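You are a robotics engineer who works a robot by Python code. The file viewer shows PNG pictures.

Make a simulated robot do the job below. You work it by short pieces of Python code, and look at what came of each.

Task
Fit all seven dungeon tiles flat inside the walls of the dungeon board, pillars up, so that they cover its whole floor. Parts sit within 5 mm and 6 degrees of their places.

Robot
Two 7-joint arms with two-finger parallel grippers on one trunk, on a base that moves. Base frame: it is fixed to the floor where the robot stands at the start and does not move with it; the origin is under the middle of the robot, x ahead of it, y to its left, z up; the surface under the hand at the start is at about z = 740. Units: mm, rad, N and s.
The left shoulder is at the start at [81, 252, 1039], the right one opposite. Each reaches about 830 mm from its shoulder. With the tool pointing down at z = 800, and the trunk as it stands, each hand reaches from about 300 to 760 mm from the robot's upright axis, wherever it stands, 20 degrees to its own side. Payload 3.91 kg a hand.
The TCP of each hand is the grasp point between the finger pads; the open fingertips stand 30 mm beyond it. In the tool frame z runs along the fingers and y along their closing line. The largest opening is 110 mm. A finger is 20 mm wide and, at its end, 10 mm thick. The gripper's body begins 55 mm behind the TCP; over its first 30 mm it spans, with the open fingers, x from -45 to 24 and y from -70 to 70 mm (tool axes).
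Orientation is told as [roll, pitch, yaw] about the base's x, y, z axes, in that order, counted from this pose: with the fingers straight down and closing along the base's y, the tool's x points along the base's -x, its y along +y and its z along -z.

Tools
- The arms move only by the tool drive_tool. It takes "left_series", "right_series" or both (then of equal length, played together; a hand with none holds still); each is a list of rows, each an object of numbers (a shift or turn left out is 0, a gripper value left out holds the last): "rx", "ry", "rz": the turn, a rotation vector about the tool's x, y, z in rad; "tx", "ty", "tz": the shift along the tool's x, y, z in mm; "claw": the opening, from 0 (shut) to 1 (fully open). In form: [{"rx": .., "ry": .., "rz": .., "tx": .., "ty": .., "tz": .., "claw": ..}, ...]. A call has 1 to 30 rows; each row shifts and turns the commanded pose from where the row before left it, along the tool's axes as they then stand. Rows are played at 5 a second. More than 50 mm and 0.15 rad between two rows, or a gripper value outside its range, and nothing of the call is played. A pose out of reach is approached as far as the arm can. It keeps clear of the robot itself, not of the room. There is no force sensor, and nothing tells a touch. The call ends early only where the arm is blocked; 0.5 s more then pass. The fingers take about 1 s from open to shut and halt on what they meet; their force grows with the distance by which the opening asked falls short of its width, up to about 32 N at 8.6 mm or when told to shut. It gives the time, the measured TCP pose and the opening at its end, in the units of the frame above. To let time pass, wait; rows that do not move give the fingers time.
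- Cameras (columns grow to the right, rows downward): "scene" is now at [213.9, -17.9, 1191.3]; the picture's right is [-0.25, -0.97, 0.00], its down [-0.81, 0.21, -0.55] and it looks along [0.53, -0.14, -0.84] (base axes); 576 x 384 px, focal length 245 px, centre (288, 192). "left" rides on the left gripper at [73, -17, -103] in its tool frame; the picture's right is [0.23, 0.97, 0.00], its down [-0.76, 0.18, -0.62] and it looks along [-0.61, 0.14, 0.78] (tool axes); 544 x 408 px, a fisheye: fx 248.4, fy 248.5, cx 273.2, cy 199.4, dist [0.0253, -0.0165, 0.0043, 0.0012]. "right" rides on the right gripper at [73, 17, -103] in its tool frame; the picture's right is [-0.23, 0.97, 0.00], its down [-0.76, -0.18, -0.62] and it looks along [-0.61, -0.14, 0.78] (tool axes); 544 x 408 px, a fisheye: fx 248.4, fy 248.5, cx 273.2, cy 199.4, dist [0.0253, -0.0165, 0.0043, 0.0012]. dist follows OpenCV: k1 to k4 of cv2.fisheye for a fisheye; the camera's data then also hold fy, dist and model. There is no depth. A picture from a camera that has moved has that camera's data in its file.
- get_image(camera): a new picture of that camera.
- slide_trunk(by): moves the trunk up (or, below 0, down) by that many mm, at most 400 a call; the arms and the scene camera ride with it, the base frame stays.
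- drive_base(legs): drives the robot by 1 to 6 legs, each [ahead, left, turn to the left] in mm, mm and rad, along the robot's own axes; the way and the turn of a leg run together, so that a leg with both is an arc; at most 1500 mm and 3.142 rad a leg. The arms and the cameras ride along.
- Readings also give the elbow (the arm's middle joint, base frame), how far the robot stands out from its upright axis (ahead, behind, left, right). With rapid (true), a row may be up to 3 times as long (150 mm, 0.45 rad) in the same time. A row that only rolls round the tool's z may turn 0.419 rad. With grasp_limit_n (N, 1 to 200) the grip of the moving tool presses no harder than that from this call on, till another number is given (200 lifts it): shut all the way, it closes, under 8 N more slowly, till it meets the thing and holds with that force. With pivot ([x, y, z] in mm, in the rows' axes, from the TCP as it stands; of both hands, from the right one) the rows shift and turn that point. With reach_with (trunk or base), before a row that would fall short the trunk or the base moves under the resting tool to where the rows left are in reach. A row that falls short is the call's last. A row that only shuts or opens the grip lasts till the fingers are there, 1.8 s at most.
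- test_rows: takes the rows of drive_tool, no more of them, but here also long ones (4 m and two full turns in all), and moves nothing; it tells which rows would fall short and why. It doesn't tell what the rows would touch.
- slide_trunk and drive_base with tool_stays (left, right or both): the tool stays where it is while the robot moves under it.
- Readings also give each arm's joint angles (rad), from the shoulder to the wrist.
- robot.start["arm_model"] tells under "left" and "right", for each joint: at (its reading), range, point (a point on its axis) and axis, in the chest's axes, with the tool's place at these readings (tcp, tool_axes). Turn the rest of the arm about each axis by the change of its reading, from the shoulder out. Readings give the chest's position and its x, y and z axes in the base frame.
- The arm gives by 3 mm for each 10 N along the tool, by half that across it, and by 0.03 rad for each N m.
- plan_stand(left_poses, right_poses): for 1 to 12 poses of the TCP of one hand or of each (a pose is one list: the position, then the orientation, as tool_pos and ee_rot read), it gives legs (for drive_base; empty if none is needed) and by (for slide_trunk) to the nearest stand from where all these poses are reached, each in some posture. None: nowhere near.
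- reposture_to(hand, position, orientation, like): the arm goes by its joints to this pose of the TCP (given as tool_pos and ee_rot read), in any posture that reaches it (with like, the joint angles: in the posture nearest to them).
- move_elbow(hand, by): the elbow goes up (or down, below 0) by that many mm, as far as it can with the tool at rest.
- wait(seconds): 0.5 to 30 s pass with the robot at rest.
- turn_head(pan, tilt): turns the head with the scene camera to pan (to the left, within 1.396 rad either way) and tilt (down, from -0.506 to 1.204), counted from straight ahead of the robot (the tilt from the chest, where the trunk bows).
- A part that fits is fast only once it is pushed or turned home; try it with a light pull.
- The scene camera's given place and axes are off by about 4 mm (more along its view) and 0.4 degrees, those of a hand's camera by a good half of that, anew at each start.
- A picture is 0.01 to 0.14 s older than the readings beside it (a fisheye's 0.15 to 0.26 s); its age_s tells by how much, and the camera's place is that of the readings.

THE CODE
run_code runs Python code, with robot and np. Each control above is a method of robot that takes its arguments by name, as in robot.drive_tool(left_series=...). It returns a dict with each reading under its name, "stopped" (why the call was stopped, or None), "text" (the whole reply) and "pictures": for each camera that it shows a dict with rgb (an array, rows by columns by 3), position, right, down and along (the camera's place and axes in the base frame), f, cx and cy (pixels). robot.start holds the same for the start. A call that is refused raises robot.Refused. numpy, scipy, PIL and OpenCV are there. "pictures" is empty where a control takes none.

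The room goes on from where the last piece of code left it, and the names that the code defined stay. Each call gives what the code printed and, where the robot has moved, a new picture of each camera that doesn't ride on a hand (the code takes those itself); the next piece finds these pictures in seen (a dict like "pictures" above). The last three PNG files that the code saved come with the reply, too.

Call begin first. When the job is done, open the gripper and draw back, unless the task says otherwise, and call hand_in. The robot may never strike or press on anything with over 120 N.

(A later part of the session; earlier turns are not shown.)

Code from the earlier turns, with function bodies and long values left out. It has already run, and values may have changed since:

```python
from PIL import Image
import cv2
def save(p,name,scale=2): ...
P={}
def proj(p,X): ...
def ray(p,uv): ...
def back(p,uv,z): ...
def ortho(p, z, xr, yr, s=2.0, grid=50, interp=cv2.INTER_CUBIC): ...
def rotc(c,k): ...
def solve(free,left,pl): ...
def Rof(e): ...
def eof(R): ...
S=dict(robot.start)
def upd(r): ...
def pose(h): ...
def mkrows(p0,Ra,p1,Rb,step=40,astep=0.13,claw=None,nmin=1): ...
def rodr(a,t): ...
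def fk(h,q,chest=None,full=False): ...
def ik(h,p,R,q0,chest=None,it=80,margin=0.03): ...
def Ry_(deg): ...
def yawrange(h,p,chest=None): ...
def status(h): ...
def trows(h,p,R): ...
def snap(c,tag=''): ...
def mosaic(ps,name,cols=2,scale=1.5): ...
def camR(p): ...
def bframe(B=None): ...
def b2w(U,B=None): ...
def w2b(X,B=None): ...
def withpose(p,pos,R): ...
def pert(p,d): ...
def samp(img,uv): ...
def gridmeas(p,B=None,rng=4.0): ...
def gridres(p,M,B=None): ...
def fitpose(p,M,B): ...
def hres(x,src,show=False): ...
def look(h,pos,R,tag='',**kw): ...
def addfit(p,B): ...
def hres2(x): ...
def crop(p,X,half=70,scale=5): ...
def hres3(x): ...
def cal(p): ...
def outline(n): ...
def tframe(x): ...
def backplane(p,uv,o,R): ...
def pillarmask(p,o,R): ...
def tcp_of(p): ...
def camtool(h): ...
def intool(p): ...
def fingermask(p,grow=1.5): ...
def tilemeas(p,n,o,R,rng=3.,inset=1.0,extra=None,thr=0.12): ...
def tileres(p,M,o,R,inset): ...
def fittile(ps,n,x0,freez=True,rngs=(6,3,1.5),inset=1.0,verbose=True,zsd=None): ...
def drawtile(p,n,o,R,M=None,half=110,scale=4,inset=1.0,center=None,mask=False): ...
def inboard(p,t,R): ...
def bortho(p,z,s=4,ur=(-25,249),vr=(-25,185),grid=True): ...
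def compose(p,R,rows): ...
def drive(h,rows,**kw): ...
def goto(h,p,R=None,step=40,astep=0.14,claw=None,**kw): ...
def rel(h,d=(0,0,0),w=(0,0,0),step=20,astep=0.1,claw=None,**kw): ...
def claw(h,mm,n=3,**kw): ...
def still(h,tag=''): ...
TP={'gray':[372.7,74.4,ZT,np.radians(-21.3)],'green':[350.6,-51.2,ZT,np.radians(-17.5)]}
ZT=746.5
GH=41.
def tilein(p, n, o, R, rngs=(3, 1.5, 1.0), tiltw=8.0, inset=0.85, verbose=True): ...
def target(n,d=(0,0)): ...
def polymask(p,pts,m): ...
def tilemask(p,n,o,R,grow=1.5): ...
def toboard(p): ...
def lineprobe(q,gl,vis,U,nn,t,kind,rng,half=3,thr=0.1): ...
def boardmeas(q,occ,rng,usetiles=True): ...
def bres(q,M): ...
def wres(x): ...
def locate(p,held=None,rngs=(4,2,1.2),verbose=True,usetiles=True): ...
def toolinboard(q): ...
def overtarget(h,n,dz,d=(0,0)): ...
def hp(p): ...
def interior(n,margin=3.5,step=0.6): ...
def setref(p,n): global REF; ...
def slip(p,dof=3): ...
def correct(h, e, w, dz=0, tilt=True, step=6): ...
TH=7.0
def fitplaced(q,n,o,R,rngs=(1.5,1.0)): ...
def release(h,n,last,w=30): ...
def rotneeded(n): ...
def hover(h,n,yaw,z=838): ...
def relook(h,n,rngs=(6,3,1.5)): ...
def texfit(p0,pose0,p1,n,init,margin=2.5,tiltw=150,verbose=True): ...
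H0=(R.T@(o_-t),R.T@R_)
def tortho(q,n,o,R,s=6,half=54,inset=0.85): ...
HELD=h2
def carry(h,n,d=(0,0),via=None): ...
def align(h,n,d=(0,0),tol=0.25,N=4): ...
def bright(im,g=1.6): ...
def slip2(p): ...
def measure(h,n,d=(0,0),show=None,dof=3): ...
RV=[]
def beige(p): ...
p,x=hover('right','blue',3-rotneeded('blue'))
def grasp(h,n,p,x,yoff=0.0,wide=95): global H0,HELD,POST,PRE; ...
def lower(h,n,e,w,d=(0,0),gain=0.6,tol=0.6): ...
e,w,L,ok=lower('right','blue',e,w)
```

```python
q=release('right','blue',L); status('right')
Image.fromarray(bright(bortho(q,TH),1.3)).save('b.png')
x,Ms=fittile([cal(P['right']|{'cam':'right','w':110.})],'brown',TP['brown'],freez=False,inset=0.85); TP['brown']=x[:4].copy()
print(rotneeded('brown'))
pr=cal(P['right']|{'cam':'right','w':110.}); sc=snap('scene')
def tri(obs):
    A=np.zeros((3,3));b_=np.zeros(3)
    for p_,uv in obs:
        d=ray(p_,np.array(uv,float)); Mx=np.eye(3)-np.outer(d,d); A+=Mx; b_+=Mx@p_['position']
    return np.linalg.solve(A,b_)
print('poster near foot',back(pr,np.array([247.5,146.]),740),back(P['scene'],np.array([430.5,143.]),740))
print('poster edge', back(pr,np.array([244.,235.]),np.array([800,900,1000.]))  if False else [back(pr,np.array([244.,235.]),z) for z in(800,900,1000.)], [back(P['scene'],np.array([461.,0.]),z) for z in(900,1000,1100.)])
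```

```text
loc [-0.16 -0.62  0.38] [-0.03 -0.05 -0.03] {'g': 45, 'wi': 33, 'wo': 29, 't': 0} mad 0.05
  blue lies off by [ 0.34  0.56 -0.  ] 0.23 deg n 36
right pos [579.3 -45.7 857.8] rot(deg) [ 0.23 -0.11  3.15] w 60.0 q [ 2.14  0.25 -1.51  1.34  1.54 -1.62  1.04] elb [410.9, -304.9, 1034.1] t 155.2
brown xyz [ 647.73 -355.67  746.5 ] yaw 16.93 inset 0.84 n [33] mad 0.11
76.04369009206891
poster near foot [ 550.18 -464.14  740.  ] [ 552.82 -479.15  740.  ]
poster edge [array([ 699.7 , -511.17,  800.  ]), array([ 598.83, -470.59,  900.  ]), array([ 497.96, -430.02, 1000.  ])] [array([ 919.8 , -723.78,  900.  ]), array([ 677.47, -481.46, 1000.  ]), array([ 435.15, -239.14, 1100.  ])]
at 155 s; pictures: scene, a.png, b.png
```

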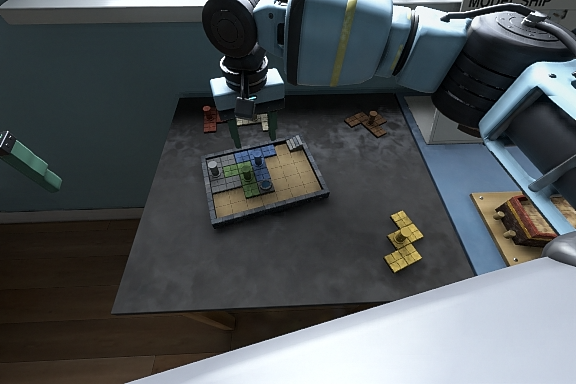

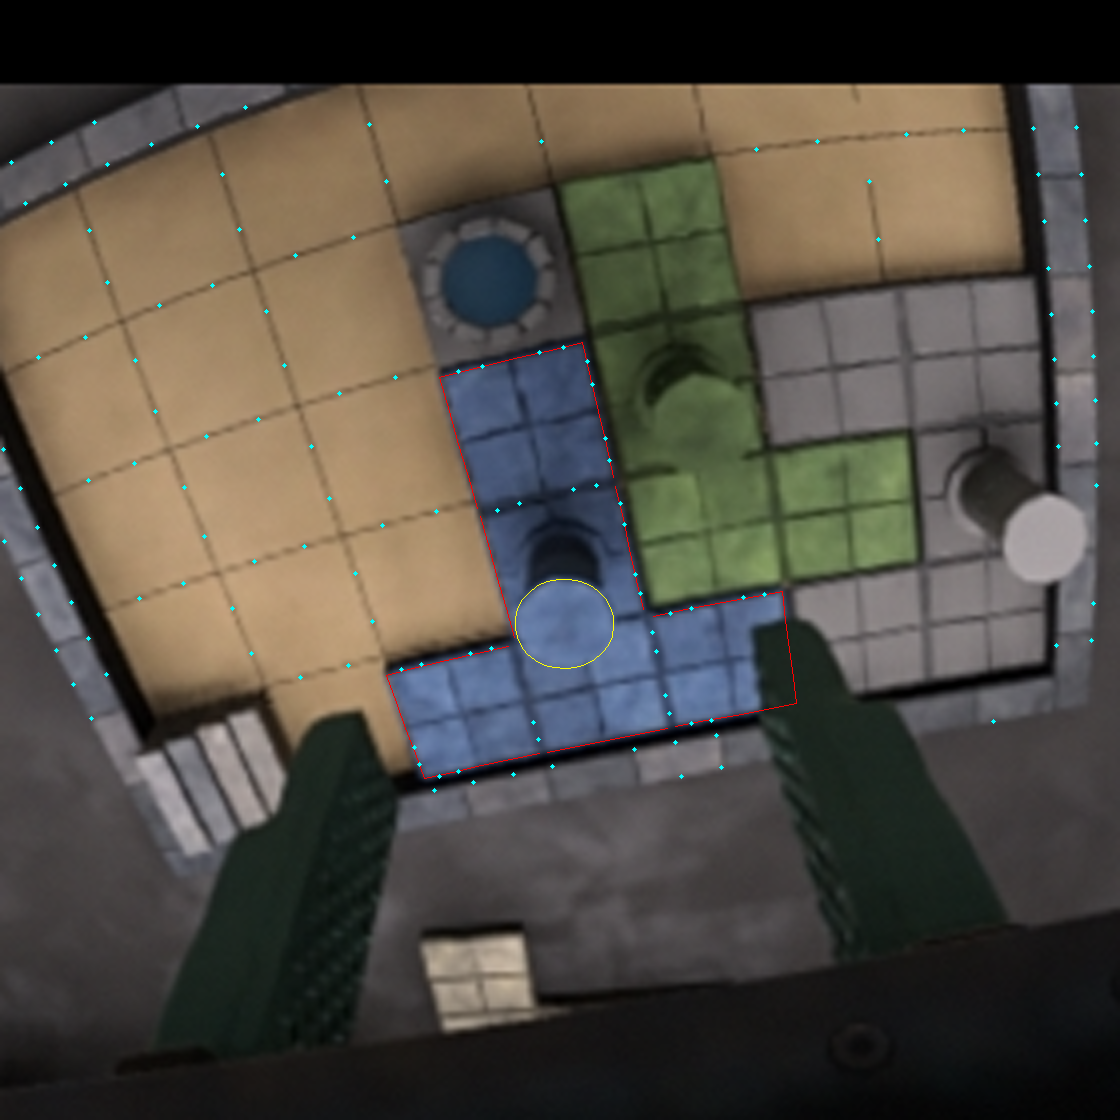

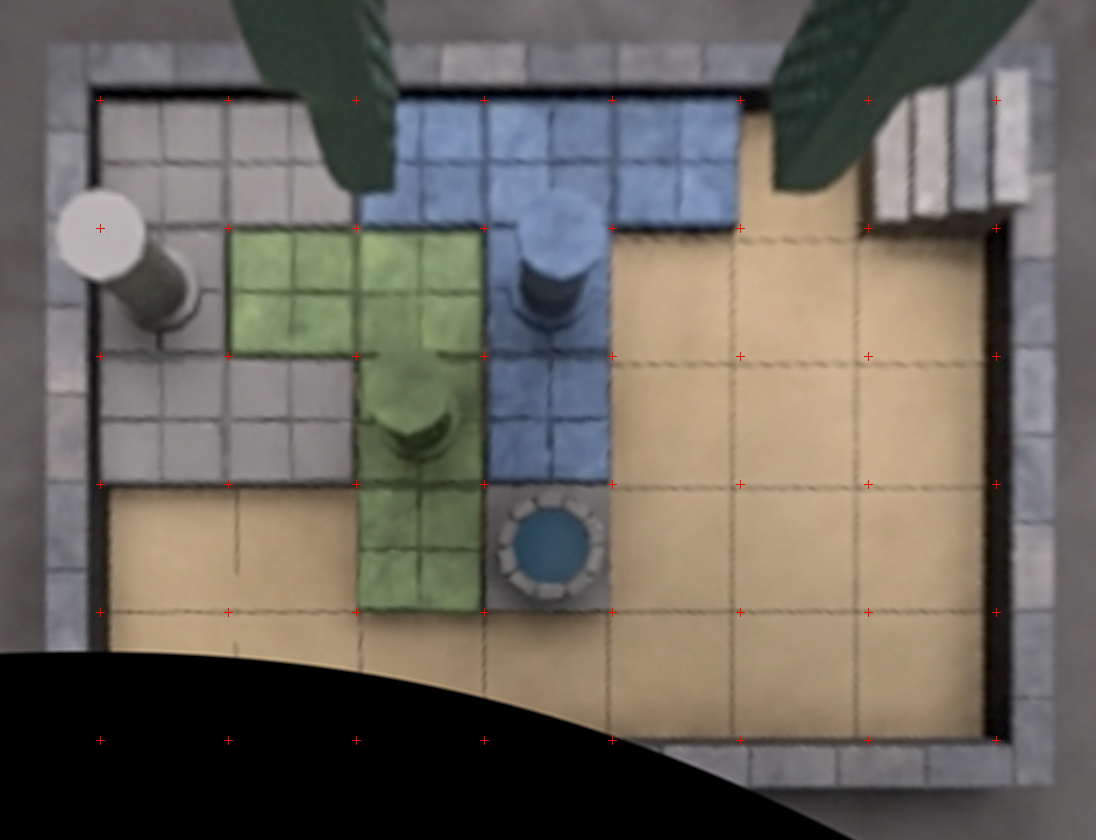

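```python
def edgeplane(p_,a_,b_):
    n_=np.cross(ray(p_,np.array(a_,float)),ray(p_,np.array(b_,float))); n_/=np.linalg.norm(n_); return n_,n_@p_['position']
pl=[edgeplane(P['scene'],(430.5,143),(461,0)),edgeplane(pr,(247.5,146),(244,235))]
p5=cal(RV[5]); save(p5,'a.png')
ED=[]
for z in range(740,1140,40):
    A=np.array([n_[:2] for n_,d_ in pl]); b_=np.array([d_-n_[2]*z for n_,d_ in pl]); ED.append(np.r_[np.linalg.lstsq(A,b_,rcond=None)[0],z])
ED=np.array(ED); print(ED[[0,3,6,9]])
im=cv2.resize(p5['rgb'],None,fx=2,fy=2,interpolation=cv2.INTER_CUBIC)
for uv in proj(p5,ED): cv2.circle(im,tuple((uv*2).astype(int)),3,(255,0,0),-1)
Image.fromarray(im).save('a.png')
for z in (787,860):
    q_,ok=ik('right',np.array([648,-356,z]),Ry_(-73),S['right_joint angles']); P_,R_,pts,ax=fk('right',q_,full=True); print(ok,q_,pts[3:],ax[5])
    fl=pts[3]+np.linspace(0,1,20)[:,None]*(pts[5]-pts[3]); print('forearm to edge',np.min(np.linalg.norm(fl[:,None]-ED[None],axis=-1)))
```

```text
[[ 524.5  -455.42  740.  ]
 [ 603.96 -474.86  860.  ]
 [ 683.42 -494.3   980.  ]
 [ 762.87 -513.74 1100.  ]]
True [ 2.02  0.7  -1.51  1.08  1.49 -1.49  1.66] [[ 352.86 -442.49 1002.81]
 [ 454.77 -433.72  992.9 ]
 [ 648.03 -355.96  976.99]
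 [ 647.98 -355.95  922.02]] [ 0.37 -0.93  0.  ]
forearm to edge 135.0641890284051
True [ 2.14  0.71 -1.49  1.1   1.53 -1.62  1.67] [[ 353.01 -445.57 1035.32]
 [ 455.24 -435.72 1039.05]
 [ 648.03 -355.96 1049.99]
 [ 647.98 -355.95  995.02]] [ 0.38 -0.92  0.  ]
forearm to edge 158.86680391357876
at 155 s; pictures: a.png
```

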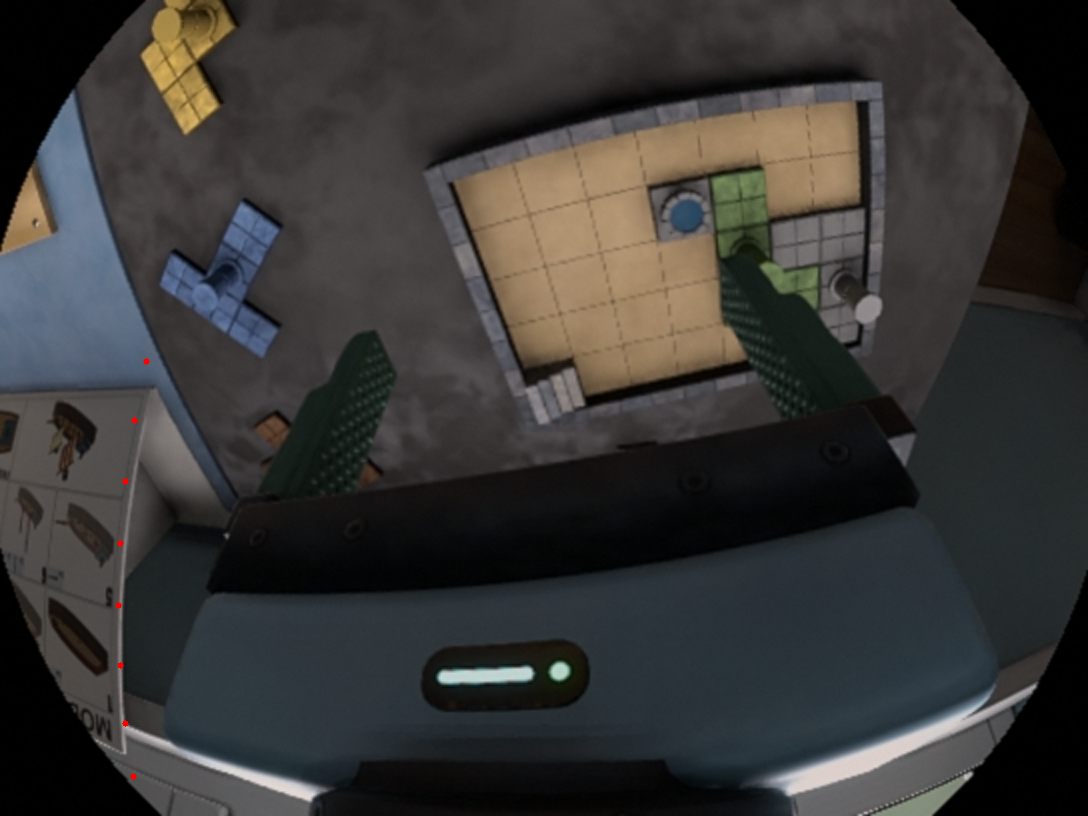

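```python
goto('right',[600,-200,865],-40); goto('right',[630,-300,865],-73,claw=50/110)
save(snap('scene'),'b.png')
p,x=hover('right','brown',3-rotneeded('brown'))
```

```text
right pos [ 648.3 -355.7  838.2] rot(deg) [ -0.06  -0.17 -73.22] w 50.1 q [ 2.08  0.7  -1.47  1.1   1.49 -1.59  1.67] elb [351.9, -446.3, 1024.2] t 160.6
brown xyz [ 646.6  -354.49  745.4 ] yaw 16.91 inset 0.94 n [52] mad 0.11
  tcp [ 647.47 -355.44  838.15] pillar in tool [ 1.32 -0.39 92.75]
at 161 s; pictures: scene, b.png, a.png
```

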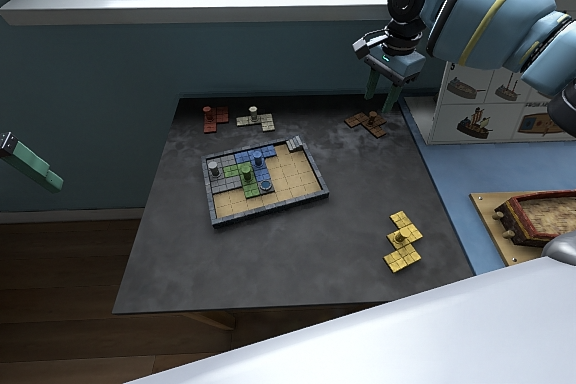

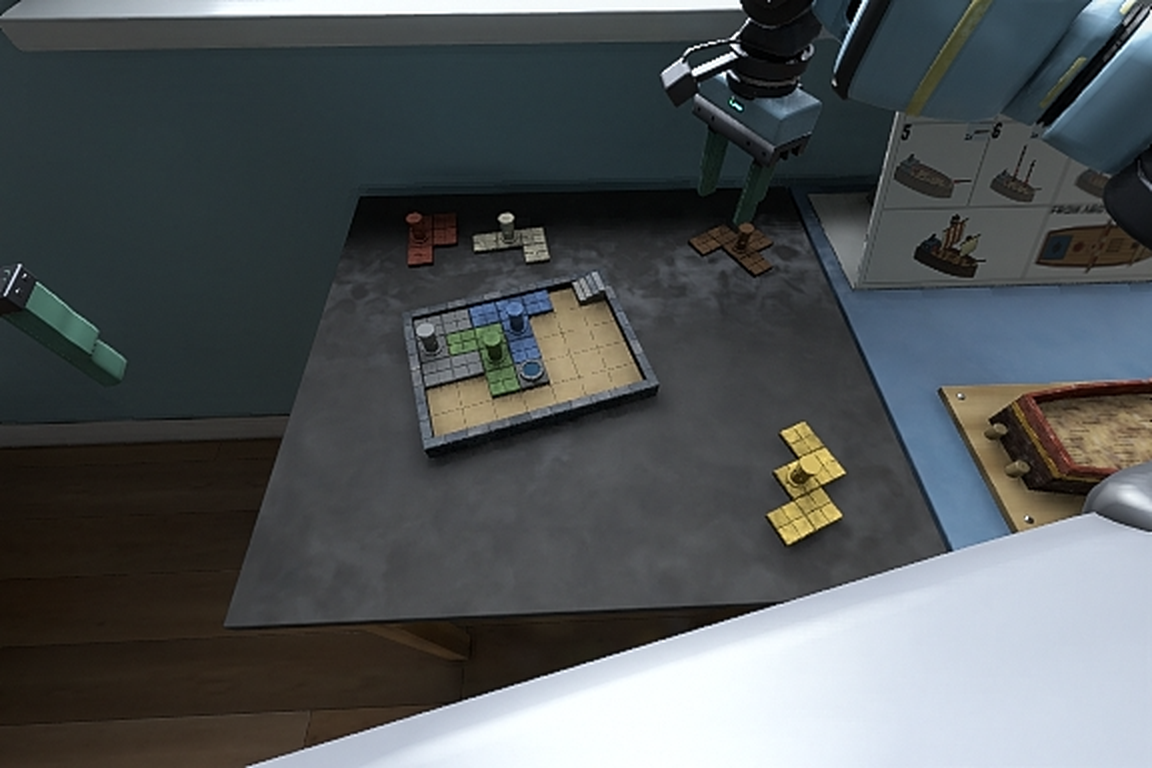

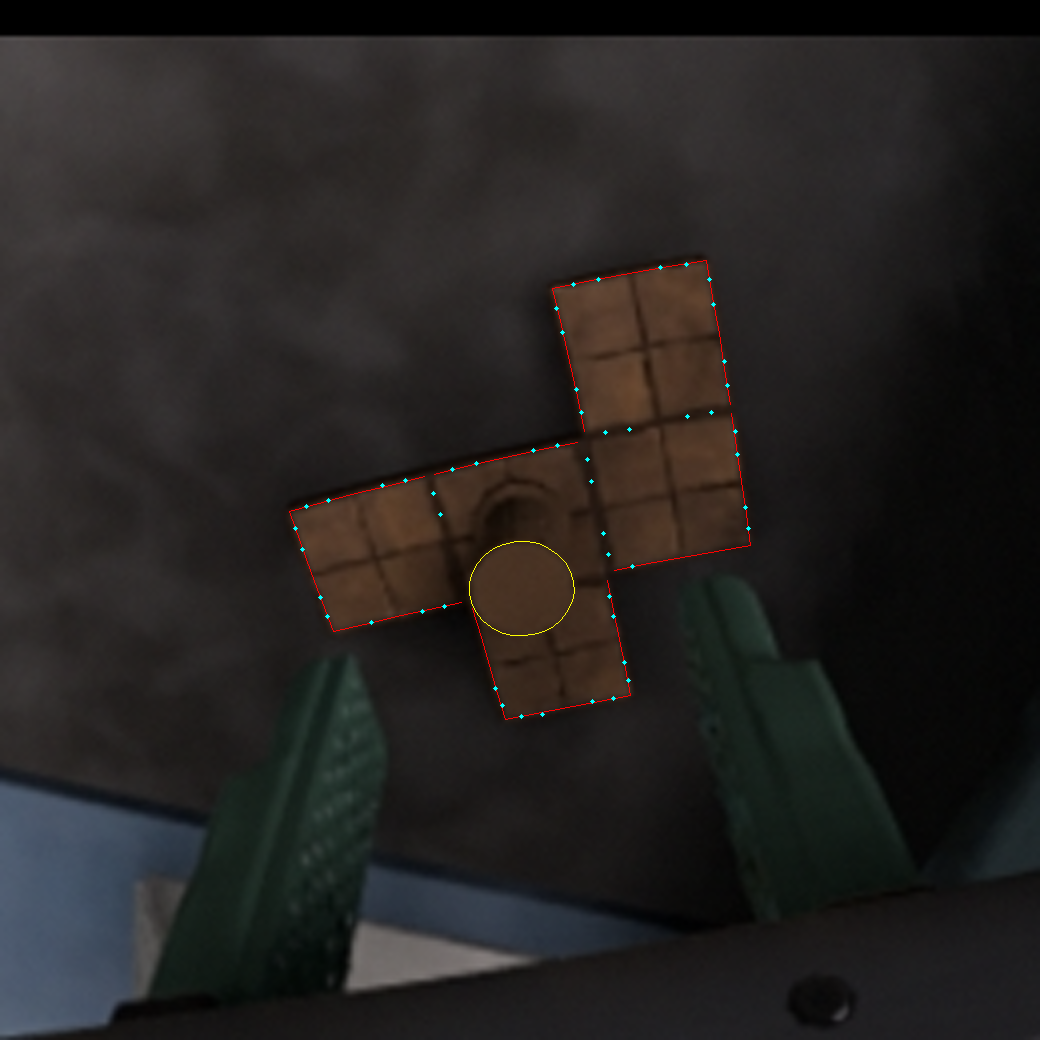

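```python
grasp('right','brown',p,x,wide=80)
```

```text
brown xyz [ 648.22 -353.8   745.84] yaw 16.86 inset 0.96 n [47] mad 0.15
  pillar in tool [ 0.85  1.13 41.78]
brown xyz [ 646.97 -353.45  745.85] yaw 16.80 inset 0.97 n [46] mad 0.12
  pillar in tool [ 0.28 -0.41 41.94]
  width 17.7
brown in tool [ 0.06  0.04 41.55] turn from init [ 0.12 -0.28  0.11] normal [  0.21   0.13 -57.3 ] inset 0.93 n 37 mad 0.08
  tex [ 0.07  0.09 41.56] turn [-0.2   0.01 -0.14] normal [ -0.08  -0.19 -57.3 ] cc 0.90 7170
brown in tool [-0.06  0.03 41.59] turn from init [ 0.1  -0.11  0.08] normal [  0.03  -0.1  -57.3 ] inset 0.82 n 34 mad 0.07
  tex [ 0.11  0.1  41.54] turn [-0.07  0.06 -0.08] normal [ -0.13  -0.06 -57.3 ] cc 0.90 7165
right pos [ 648.1 -353.7  855.6] rot(deg) [ -0.17  -0.06 -73.17] w 17.7 q [ 2.12  0.7  -1.49  1.1   1.52 -1.62  1.68] elb [352.7, -443.5, 1035.8] t 170.0
at 170 s; pictures: scene, a.png
```

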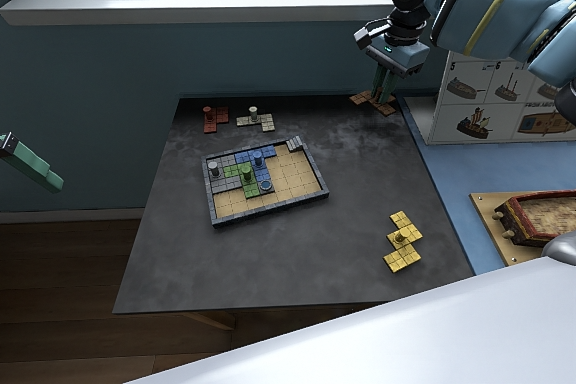

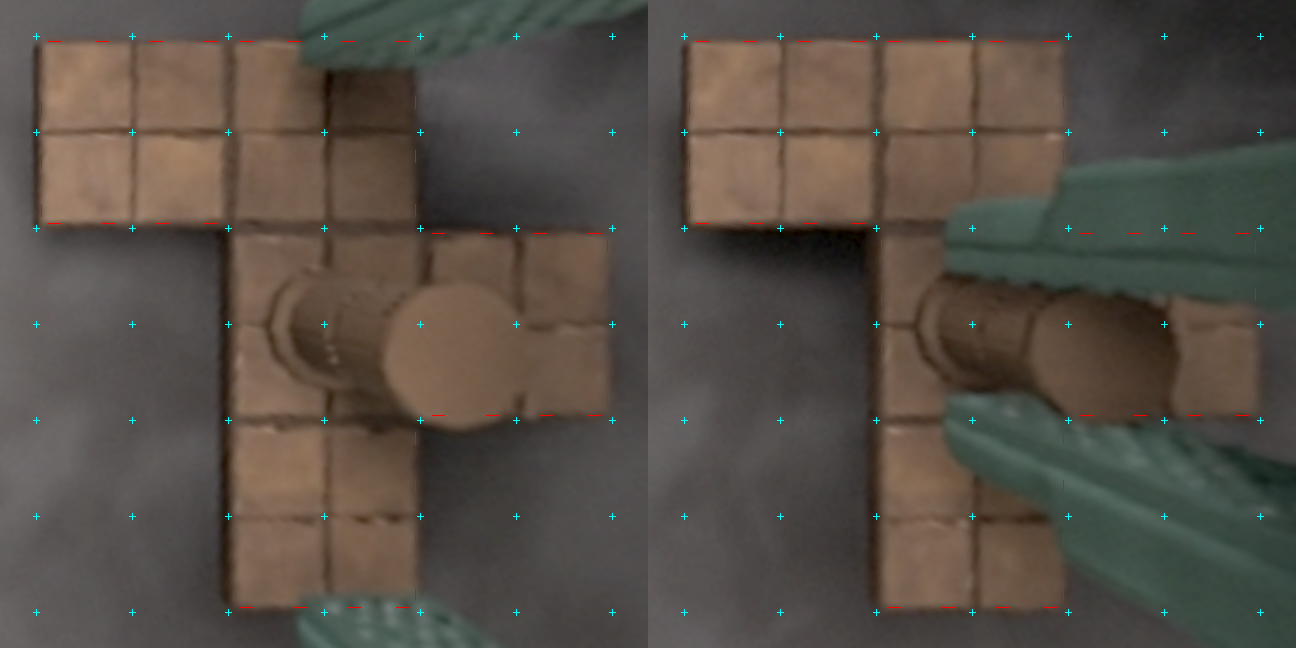

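```python
def carry(h,n,d=(0,0),stops=(40,30,25,21,18)):
    pw,Rw=overtarget(h,n,62,d); print('  goal',pw,np.degrees(eof(Rw)))
    goto(h,pw,Rw,step=30,astep=0.12)
    e,w,p,q,L=measure(h,n,d)
    assert np.hypot(*e[:2])<6
    for i,z in enumerate(stops):
        g=1.0 if i==0 else 0.6
        correct(h,e*g,w*g,dz=e[2]+z,step=12,tilt=(i==0 or np.degrees(np.hypot(*w[:2]))>0.6))
        e,w,p,q,L=measure(h,n,d,show='a.png')
    status(h); return e,w,L
D=(0.15,0.2)
e,w,L=carry('right','brown',D,stops=(42,33,28))
```

```text
goal [ 583.   -109.69  858.02] [-0.06 -0.13  2.95]
  loc [-0.69 -1.14 -0.4 ] [ 0.14 -0.15 -0.01] {'g': 31, 'wi': 20, 'wo': 28, 't': 12} mad 0.06
  brown: to go [  0.49   0.97 -63.93] turn [-0.23 -0.11  0.04] | slip [-0.2  -0.21] (0.11 deg) cc 0.88
  loc [-0.18 -1.95 -0.33] [ 0.08 -0.26 -0.01] {'g': 22, 'wi': 14, 'wo': 28, 't': 13} mad 0.07
  brown: to go [ -0.46  -0.06 -41.68] turn [-0.08  0.42  0.11] | slip [-0.17 -0.23] (0.10 deg) cc 0.88
  loc [ 0.28 -0.91 -0.75] [ 0.12 -0.06 -0.04] {'g': 26, 'wi': 21, 'wo': 26, 't': 12} mad 0.09
  brown: to go [ -0.38  -0.05 -32.65] turn [-0.09  0.36  0.09] | slip [-0.17 -0.22] (0.10 deg) cc 0.88
  loc [-0.18  0.13 -1.03] [ 0.22 -0.05  0.01] {'g': 22, 'wi': 20, 'wo': 27, 't': 12} mad 0.10
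  brown: to go [ -0.49   0.01 -28.29] turn [-0.11  0.33  0.09] | slip [-0.16 -0.22] (0.09 deg) cc 0.88
right pos [ 583.4 -109.4  822.7] rot(deg) [-0.17 -0.06  2.92] w 17.7 q [ 2.08  0.41 -1.53  1.43  1.49 -1.57  0.97] elb [397.3, -356.0, 1015.2] t 176.5
at 177 s; pictures: scene, a.png
```

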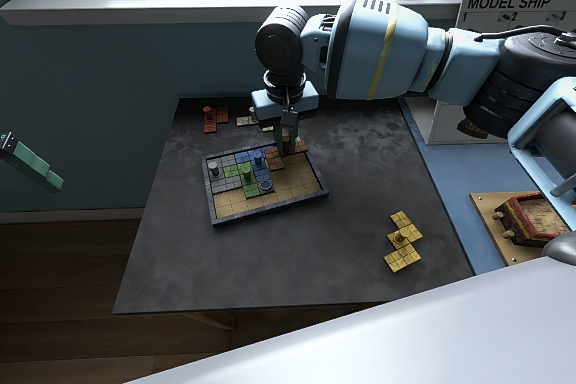

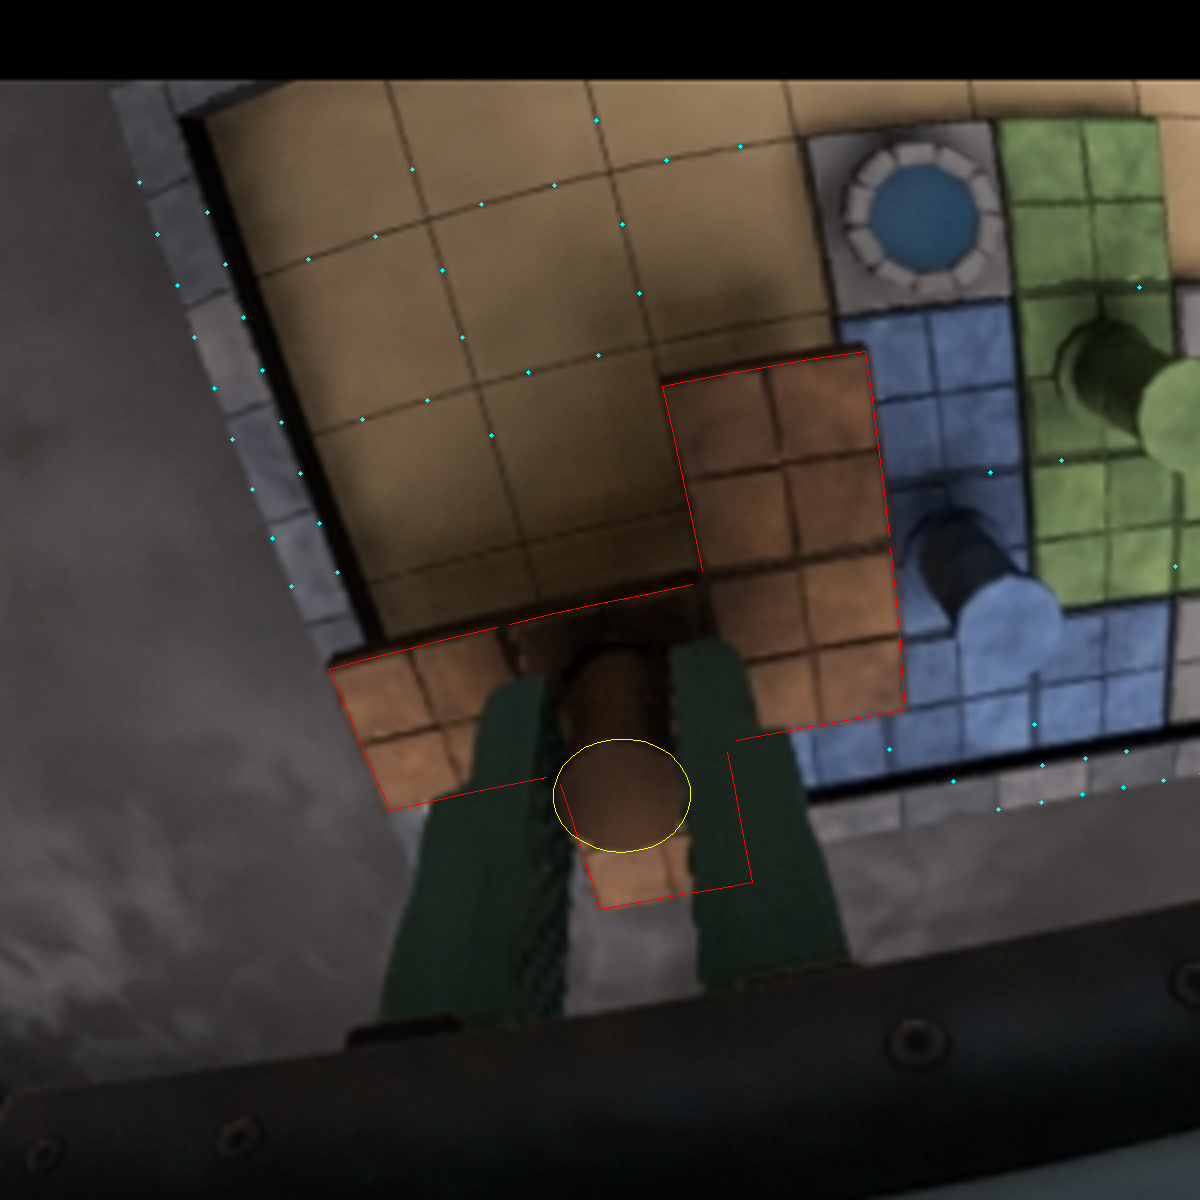

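```python
ok=True
for z in (24,20,17):
    correct('right',e*0.6,w*0.6,dz=e[2]+z,tilt=False); e,w,p,q,L=measure('right','brown',D,show='a.png')
    if -e[2]>z+1.5 or np.degrees(np.hypot(*w[:2]))>1.5: ok=False; break
if ok: e,w,L,ok=lower('right','brown',e,w,D)
print(ok)
```

```text
loc [-0.48 -1.46 -0.17] [ 0.09 -0.25 -0.1 ] {'g': 22, 'wi': 16, 'wo': 26, 't': 13} mad 0.08
  brown: to go [ -0.37   0.06 -24.06] turn [-0.11  0.39 -0.43] | slip [-0.15 -0.24] (0.08 deg) cc 0.88
  loc [ 1.09 -0.58  0.79] [ 0.04 -0.03 -0.15] {'g': 22, 'wi': 20, 'wo': 26, 't': 13} mad 0.09
  brown: to go [  0.53   0.06 -20.14] turn [-0.05  0.31  0.08] | slip [-0.16 -0.23] (0.08 deg) cc 0.88
  loc [ 0.67 -0.62 -0.42] [ 0.03 -0.12 -0.03] {'g': 22, 'wi': 20, 'wo': 27, 't': 13} mad 0.10
  brown: to go [  0.64   0.14 -17.01] turn [-0.04  0.37  0.07] | slip [-0.15 -0.23] (0.08 deg) cc 0.88
  loc [ 0.06  0.16 -0.31] [ 0.02 -0.14 -0.03] {'g': 21, 'wi': 18, 'wo': 26, 't': 13} mad 0.09
  brown: to go [ -0.4    0.43 -15.76] turn [-0.08  0.33  0.07] | slip [-0.15 -0.23] (0.08 deg) cc 0.89
  loc [ 0.63 -1.95  0.92] [ 0.14 -0.3   0.05] {'g': 21, 'wi': 16, 'wo': 28, 't': 13} mad 0.08
  brown: to go [ -0.09  -0.41 -12.85] turn [-0.18  0.4   0.07] | slip [-0.09 -0.23] (0.15 deg) cc 0.88
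  loc [-0.39 -1.41  0.53] [ 0.18 -0.34 -0.07] {'g': 19, 'wi': 13, 'wo': 29, 't': 13} mad 0.07
  brown: to go [ -0.14  -0.46 -11.72] turn [-0.12  0.47  0.08] | slip [-0.09 -0.23] (0.16 deg) cc 0.88
  loc [ 0.13 -0.69  0.68] [ 0.01 -0.19  0.04] {'g': 20, 'wi': 19, 'wo': 28, 't': 11} mad 0.09
  brown: to go [ 0.25  0.55 -8.24] turn [-0.06  0.39  0.06] | slip [-0.09 -0.22] (0.16 deg) cc 0.89
  loc [0.63 0.01 0.14] [ 0.01 -0.28 -0.01] {'g': 21, 'wi': 21, 'wo': 23, 't': 11} mad 0.08
  brown: to go [ 0.14  0.51 -4.33] turn [ 0.09  0.45 -0.44] | slip [-0.08 -0.22] (0.15 deg) cc 0.89
  loc [ 0.52  0.68 -0.17] [-0.16 -0.15 -0.04] {'g': 21, 'wi': 17, 'wo': 18, 't': 13} mad 0.06
  brown: to go [-0.1  -0.39  0.  ] turn [ 0.15  0.28 -0.  ] | slip [-0.2  -0.15] (0.15 deg) cc 0.88
right pos [ 583.8 -111.1  795.1] rot(deg) [-0.11 -0.17  2.92] w 17.7 q [ 2.03  0.4  -1.54  1.41  1.46 -1.53  0.96] elb [396.5, -355.2, 1002.1] t 185.9
True
at 186 s; pictures: scene, a.png
```

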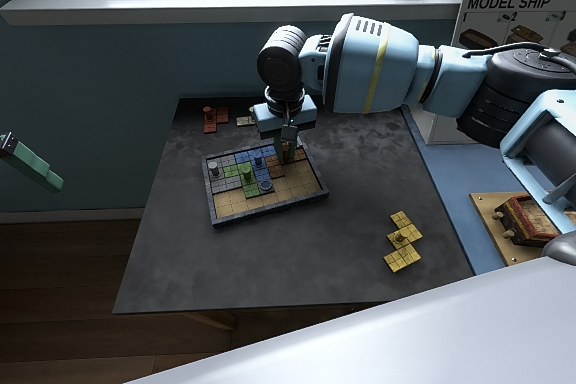

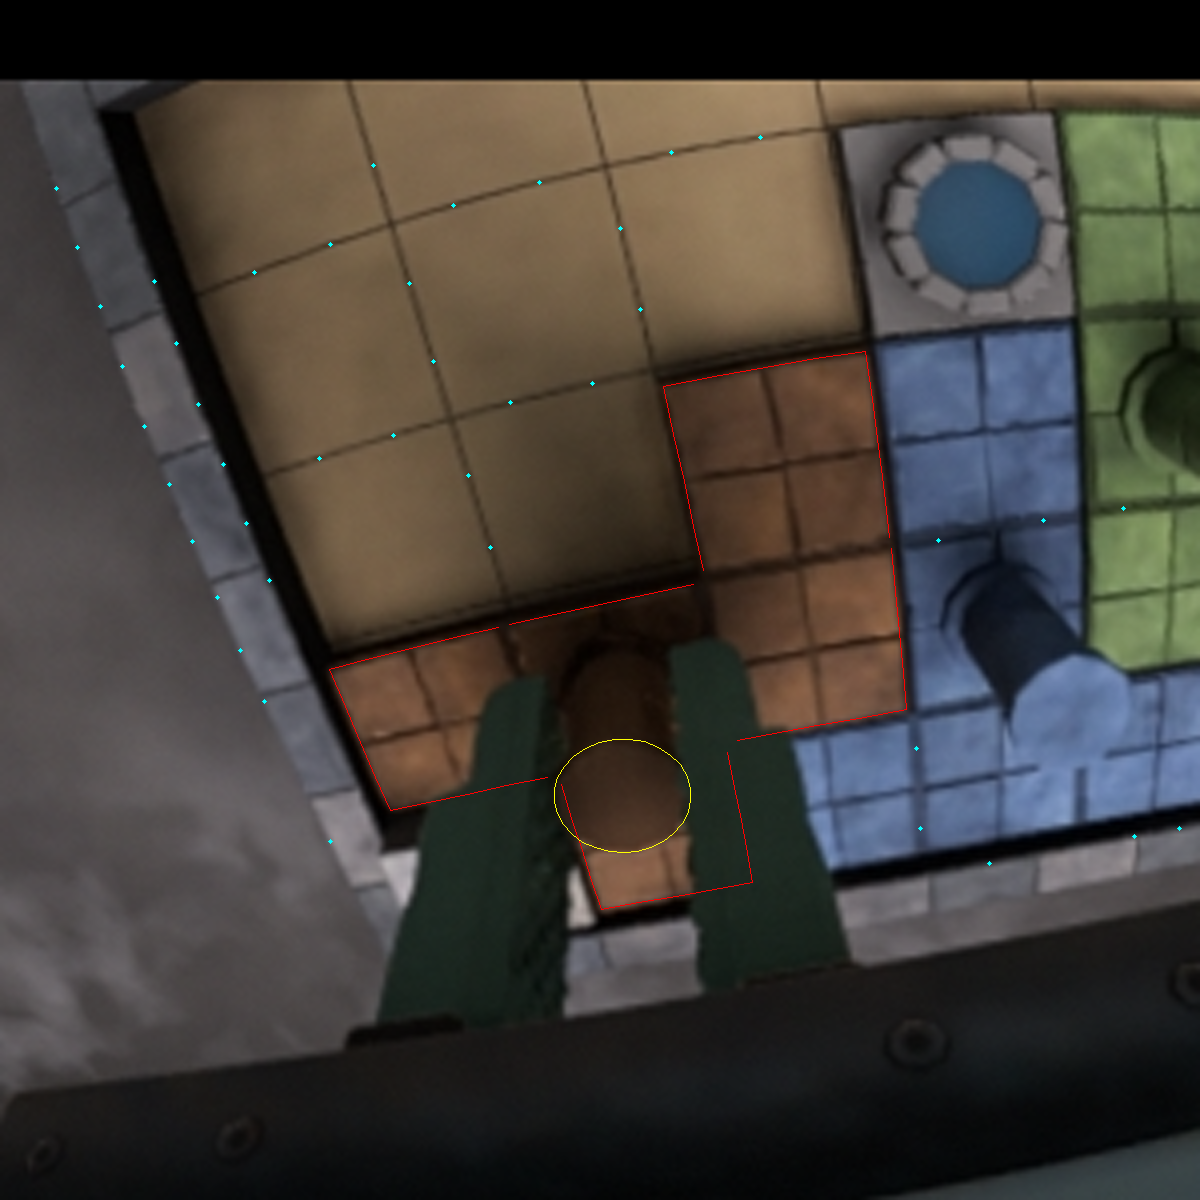

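```python
q=release('right','brown',L); status('right')
Image.fromarray(bright(bortho(q,TH),1.3)).save('b.png')
p,x=hover('right','yellow',3-rotneeded('yellow'))
```

```text
loc [ 0.12 -0.43  0.46] [ 0.01 -0.16 -0.09] {'g': 24, 'wi': 23, 'wo': 28, 't': 0} mad 0.06
  brown lies off by [0.28 0.7  0.  ] -0.12 deg n 55
right pos [ 583.3 -108.1  856.8] rot(deg) [-0.17 -0.11  2.92] w 59.9 q [ 2.13  0.4  -1.51  1.43  1.54 -1.62  0.98] elb [397.4, -354.6, 1035.5] t 190.9
right pos [ 337.5 -268.3  839.8] rot(deg) [ 0.29  0.11 10.03] w 50.7 q [ 2.02  1.22 -1.48  2.5   1.52 -1.58  1.1 ] elb [219.8, -555.0, 1023.6] t 194.1
yellow xyz [ 337.33 -269.3   746.17] yaw 9.89 inset 0.94 n [48] mad 0.09
  tcp [ 336.88 -268.37  838.68] pillar in tool [-0.46 -1.46 92.49]
at 194 s; pictures: scene, b.png, a.png
```

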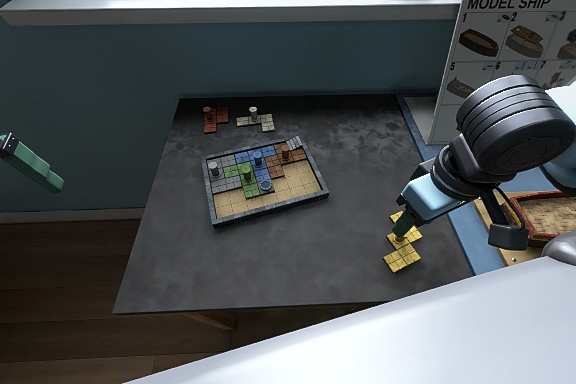

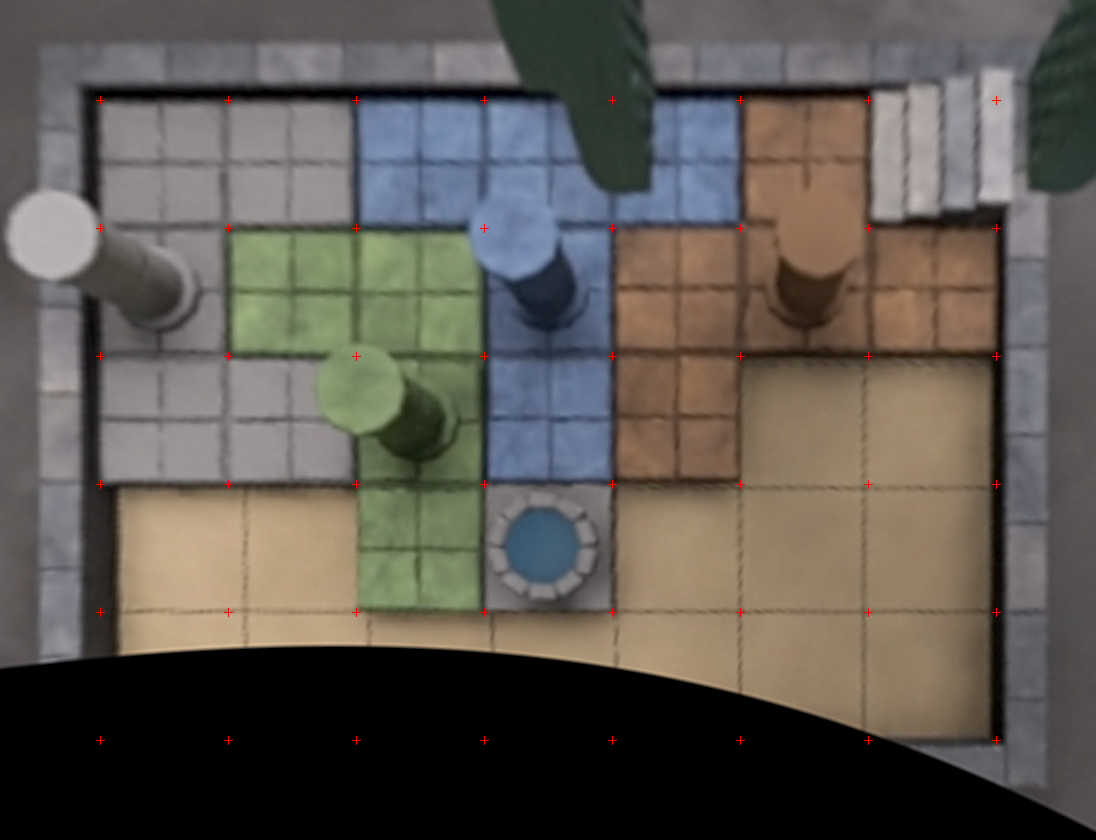

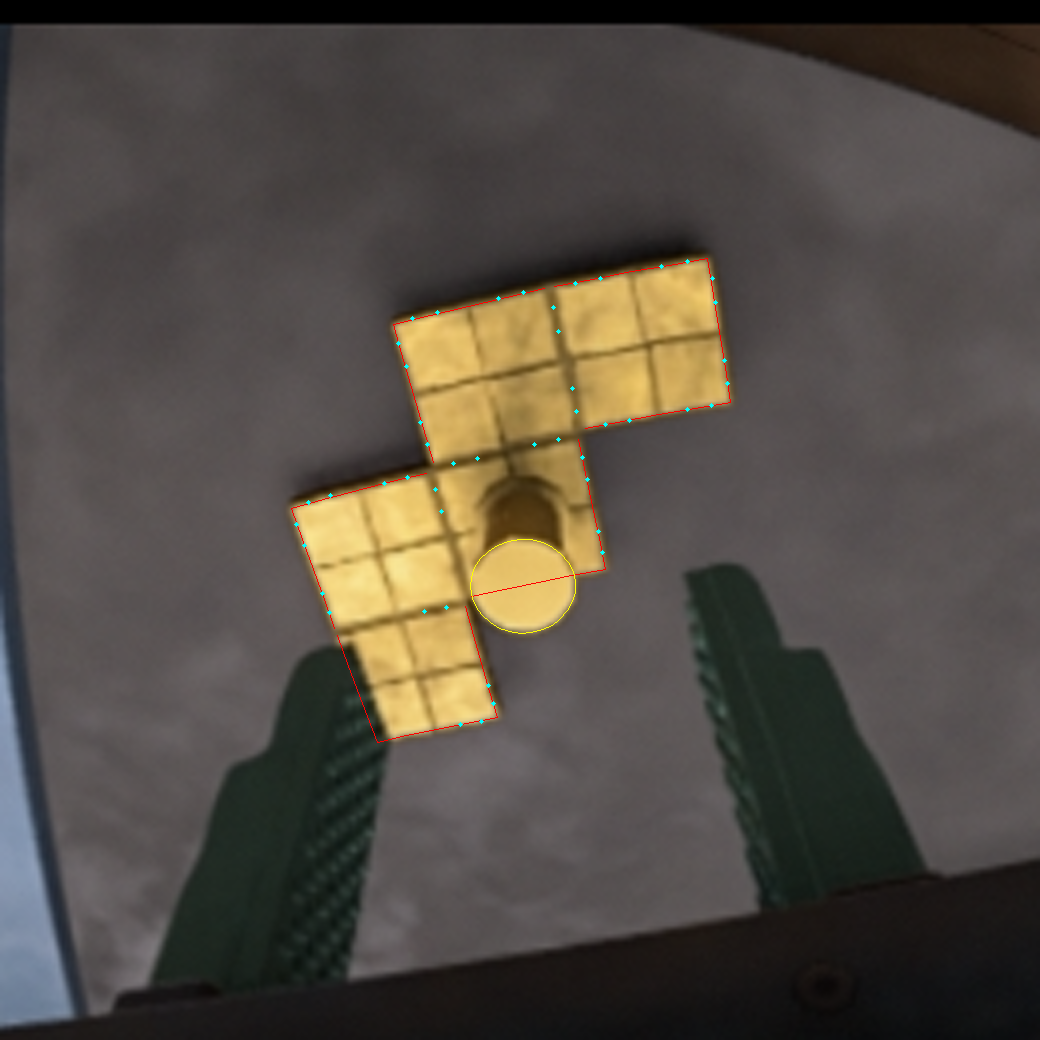

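```python
r=trows('right',[337,-269,787],10); print(r['text'])
if 'every row' in r['text']: grasp('right','yellow',p,x)
```

```text
every row is in reach
yellow xyz [ 336.19 -268.78  746.86] yaw 9.97 inset 0.99 n [55] mad 0.13
  pillar in tool [ 0.26  0.79 41.24]
yellow xyz [ 336.27 -268.86  746.79] yaw 9.94 inset 0.98 n [54] mad 0.14
  pillar in tool [ 0.14  0.81 41.3 ]
yellow xyz [ 336.94 -266.26  746.1 ] yaw 9.96 inset 1.00 n [51] mad 0.13
  pillar in tool [-0.31 -0.49 41.07]
  width 17.8
yellow in tool [ 0.13 -0.3  40.42] turn from init [-0.86  0.08 -0.03] normal [  0.16  -0.78 -57.3 ] inset 1.13 n 36 mad 0.09
  tex [-0.17 -0.39 41.2 ] turn [0.43 0.39 0.17] normal [ -0.16   0.51 -57.3 ] cc 0.93 8760
yellow in tool [ 0.14 -0.4  40.62] turn from init [-1.3  0.1 -0.1] normal [ -0.25  -0.79 -57.3 ] inset 1.15 n 37 mad 0.10
  tex [-0.18 -0.37 41.19] turn [0.37 0.36 0.15] normal [ -0.13   0.46 -57.3 ] cc 0.92 8754
right pos [ 335.9 -267.5  857.4] rot(deg) [ 0.    0.17 10.14] w 17.8 q [ 2.09  1.22 -1.46  2.51  1.6  -1.62  1.11] elb [223.5, -553.0, 1030.5] t 204.4
at 204 s; pictures: scene, a.png
```

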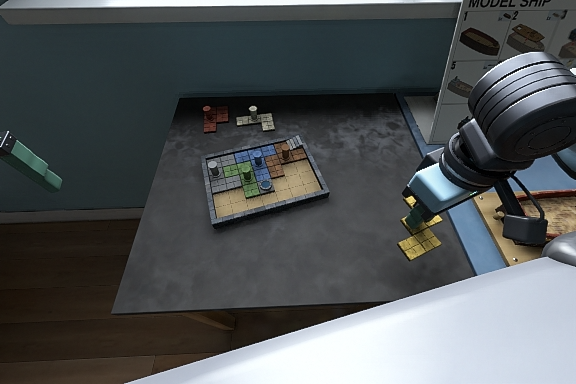

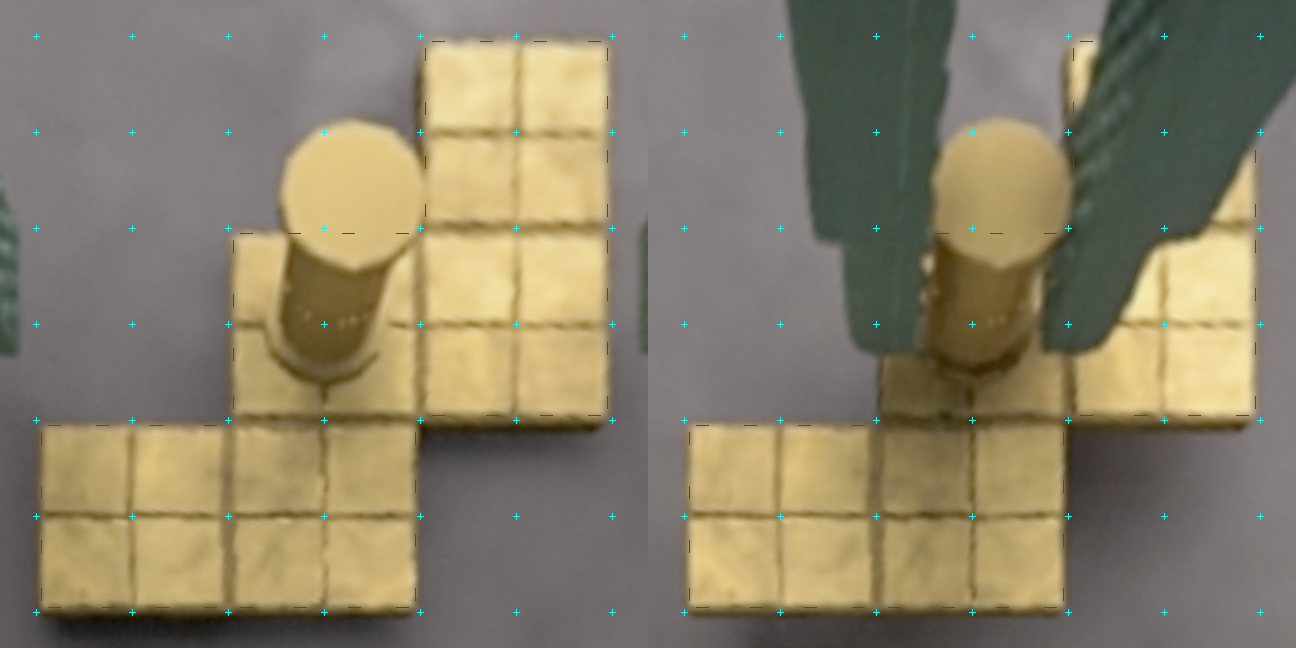

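```python
D=(0,0.1)
e,w,L=carry('right','yellow',D,stops=(36,27,22,18))
```

```text
goal [517.03 -80.82 857.67] [ 0.45 -0.13  3.27]
  loc [ 0.3  -0.51  0.39] [ 0.14  0.15 -0.05] {'g': 14, 'wi': 18, 'wo': 35, 't': 9} mad 0.08
  yellow: to go [ -1.38   0.6  -61.78] turn [-0.01 -0.02  0.22] | slip [0.01 0.01] (-0.04 deg) cc 0.90
  loc [ 0.58 -0.42  0.84] [-0.09 -0.09 -0.09] {'g': 15, 'wi': 20, 'wo': 28, 't': 8} mad 0.08
  yellow: to go [  0.62  -0.7  -36.64] turn [0.16 0.14 0.18] | slip [0.03 0.03] (-0.00 deg) cc 0.90
  loc [-0.79  0.05  0.38] [ 0.03 -0.06 -0.06] {'g': 15, 'wi': 20, 'wo': 39, 't': 6} mad 0.10
  yellow: to go [  0.27  -0.69 -26.45] turn [ 0.1   0.15 -0.33] | slip [0.07 0.03] (0.03 deg) cc 0.90
  loc [ 0.42 -0.42  0.58] [-0.14 -0.14 -0.03] {'g': 16, 'wi': 20, 'wo': 38, 't': 6} mad 0.10
  yellow: to go [  0.36  -0.67 -22.19] turn [ 0.07  0.14 -0.33] | slip [0.07 0.02] (0.06 deg) cc 0.90
  loc [-0.66  0.23 -1.  ] [-0.04 -0.2  -0.02] {'g': 16, 'wi': 20, 'wo': 35, 't': 7} mad 0.08
  yellow: to go [ -0.27   0.2  -17.73] turn [0.07 0.19 0.18] | slip [0.09 0.02] (0.09 deg) cc 0.90
right pos [516.5 -81.6 813. ] rot(deg) [0.52 0.   3.09] w 17.8 q [ 2.05  0.43 -1.54  1.69  1.47 -1.56  1.2 ] elb [393.7, -366.0, 1007.3] t 211.7
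at 212 s; pictures: scene, a.png
```

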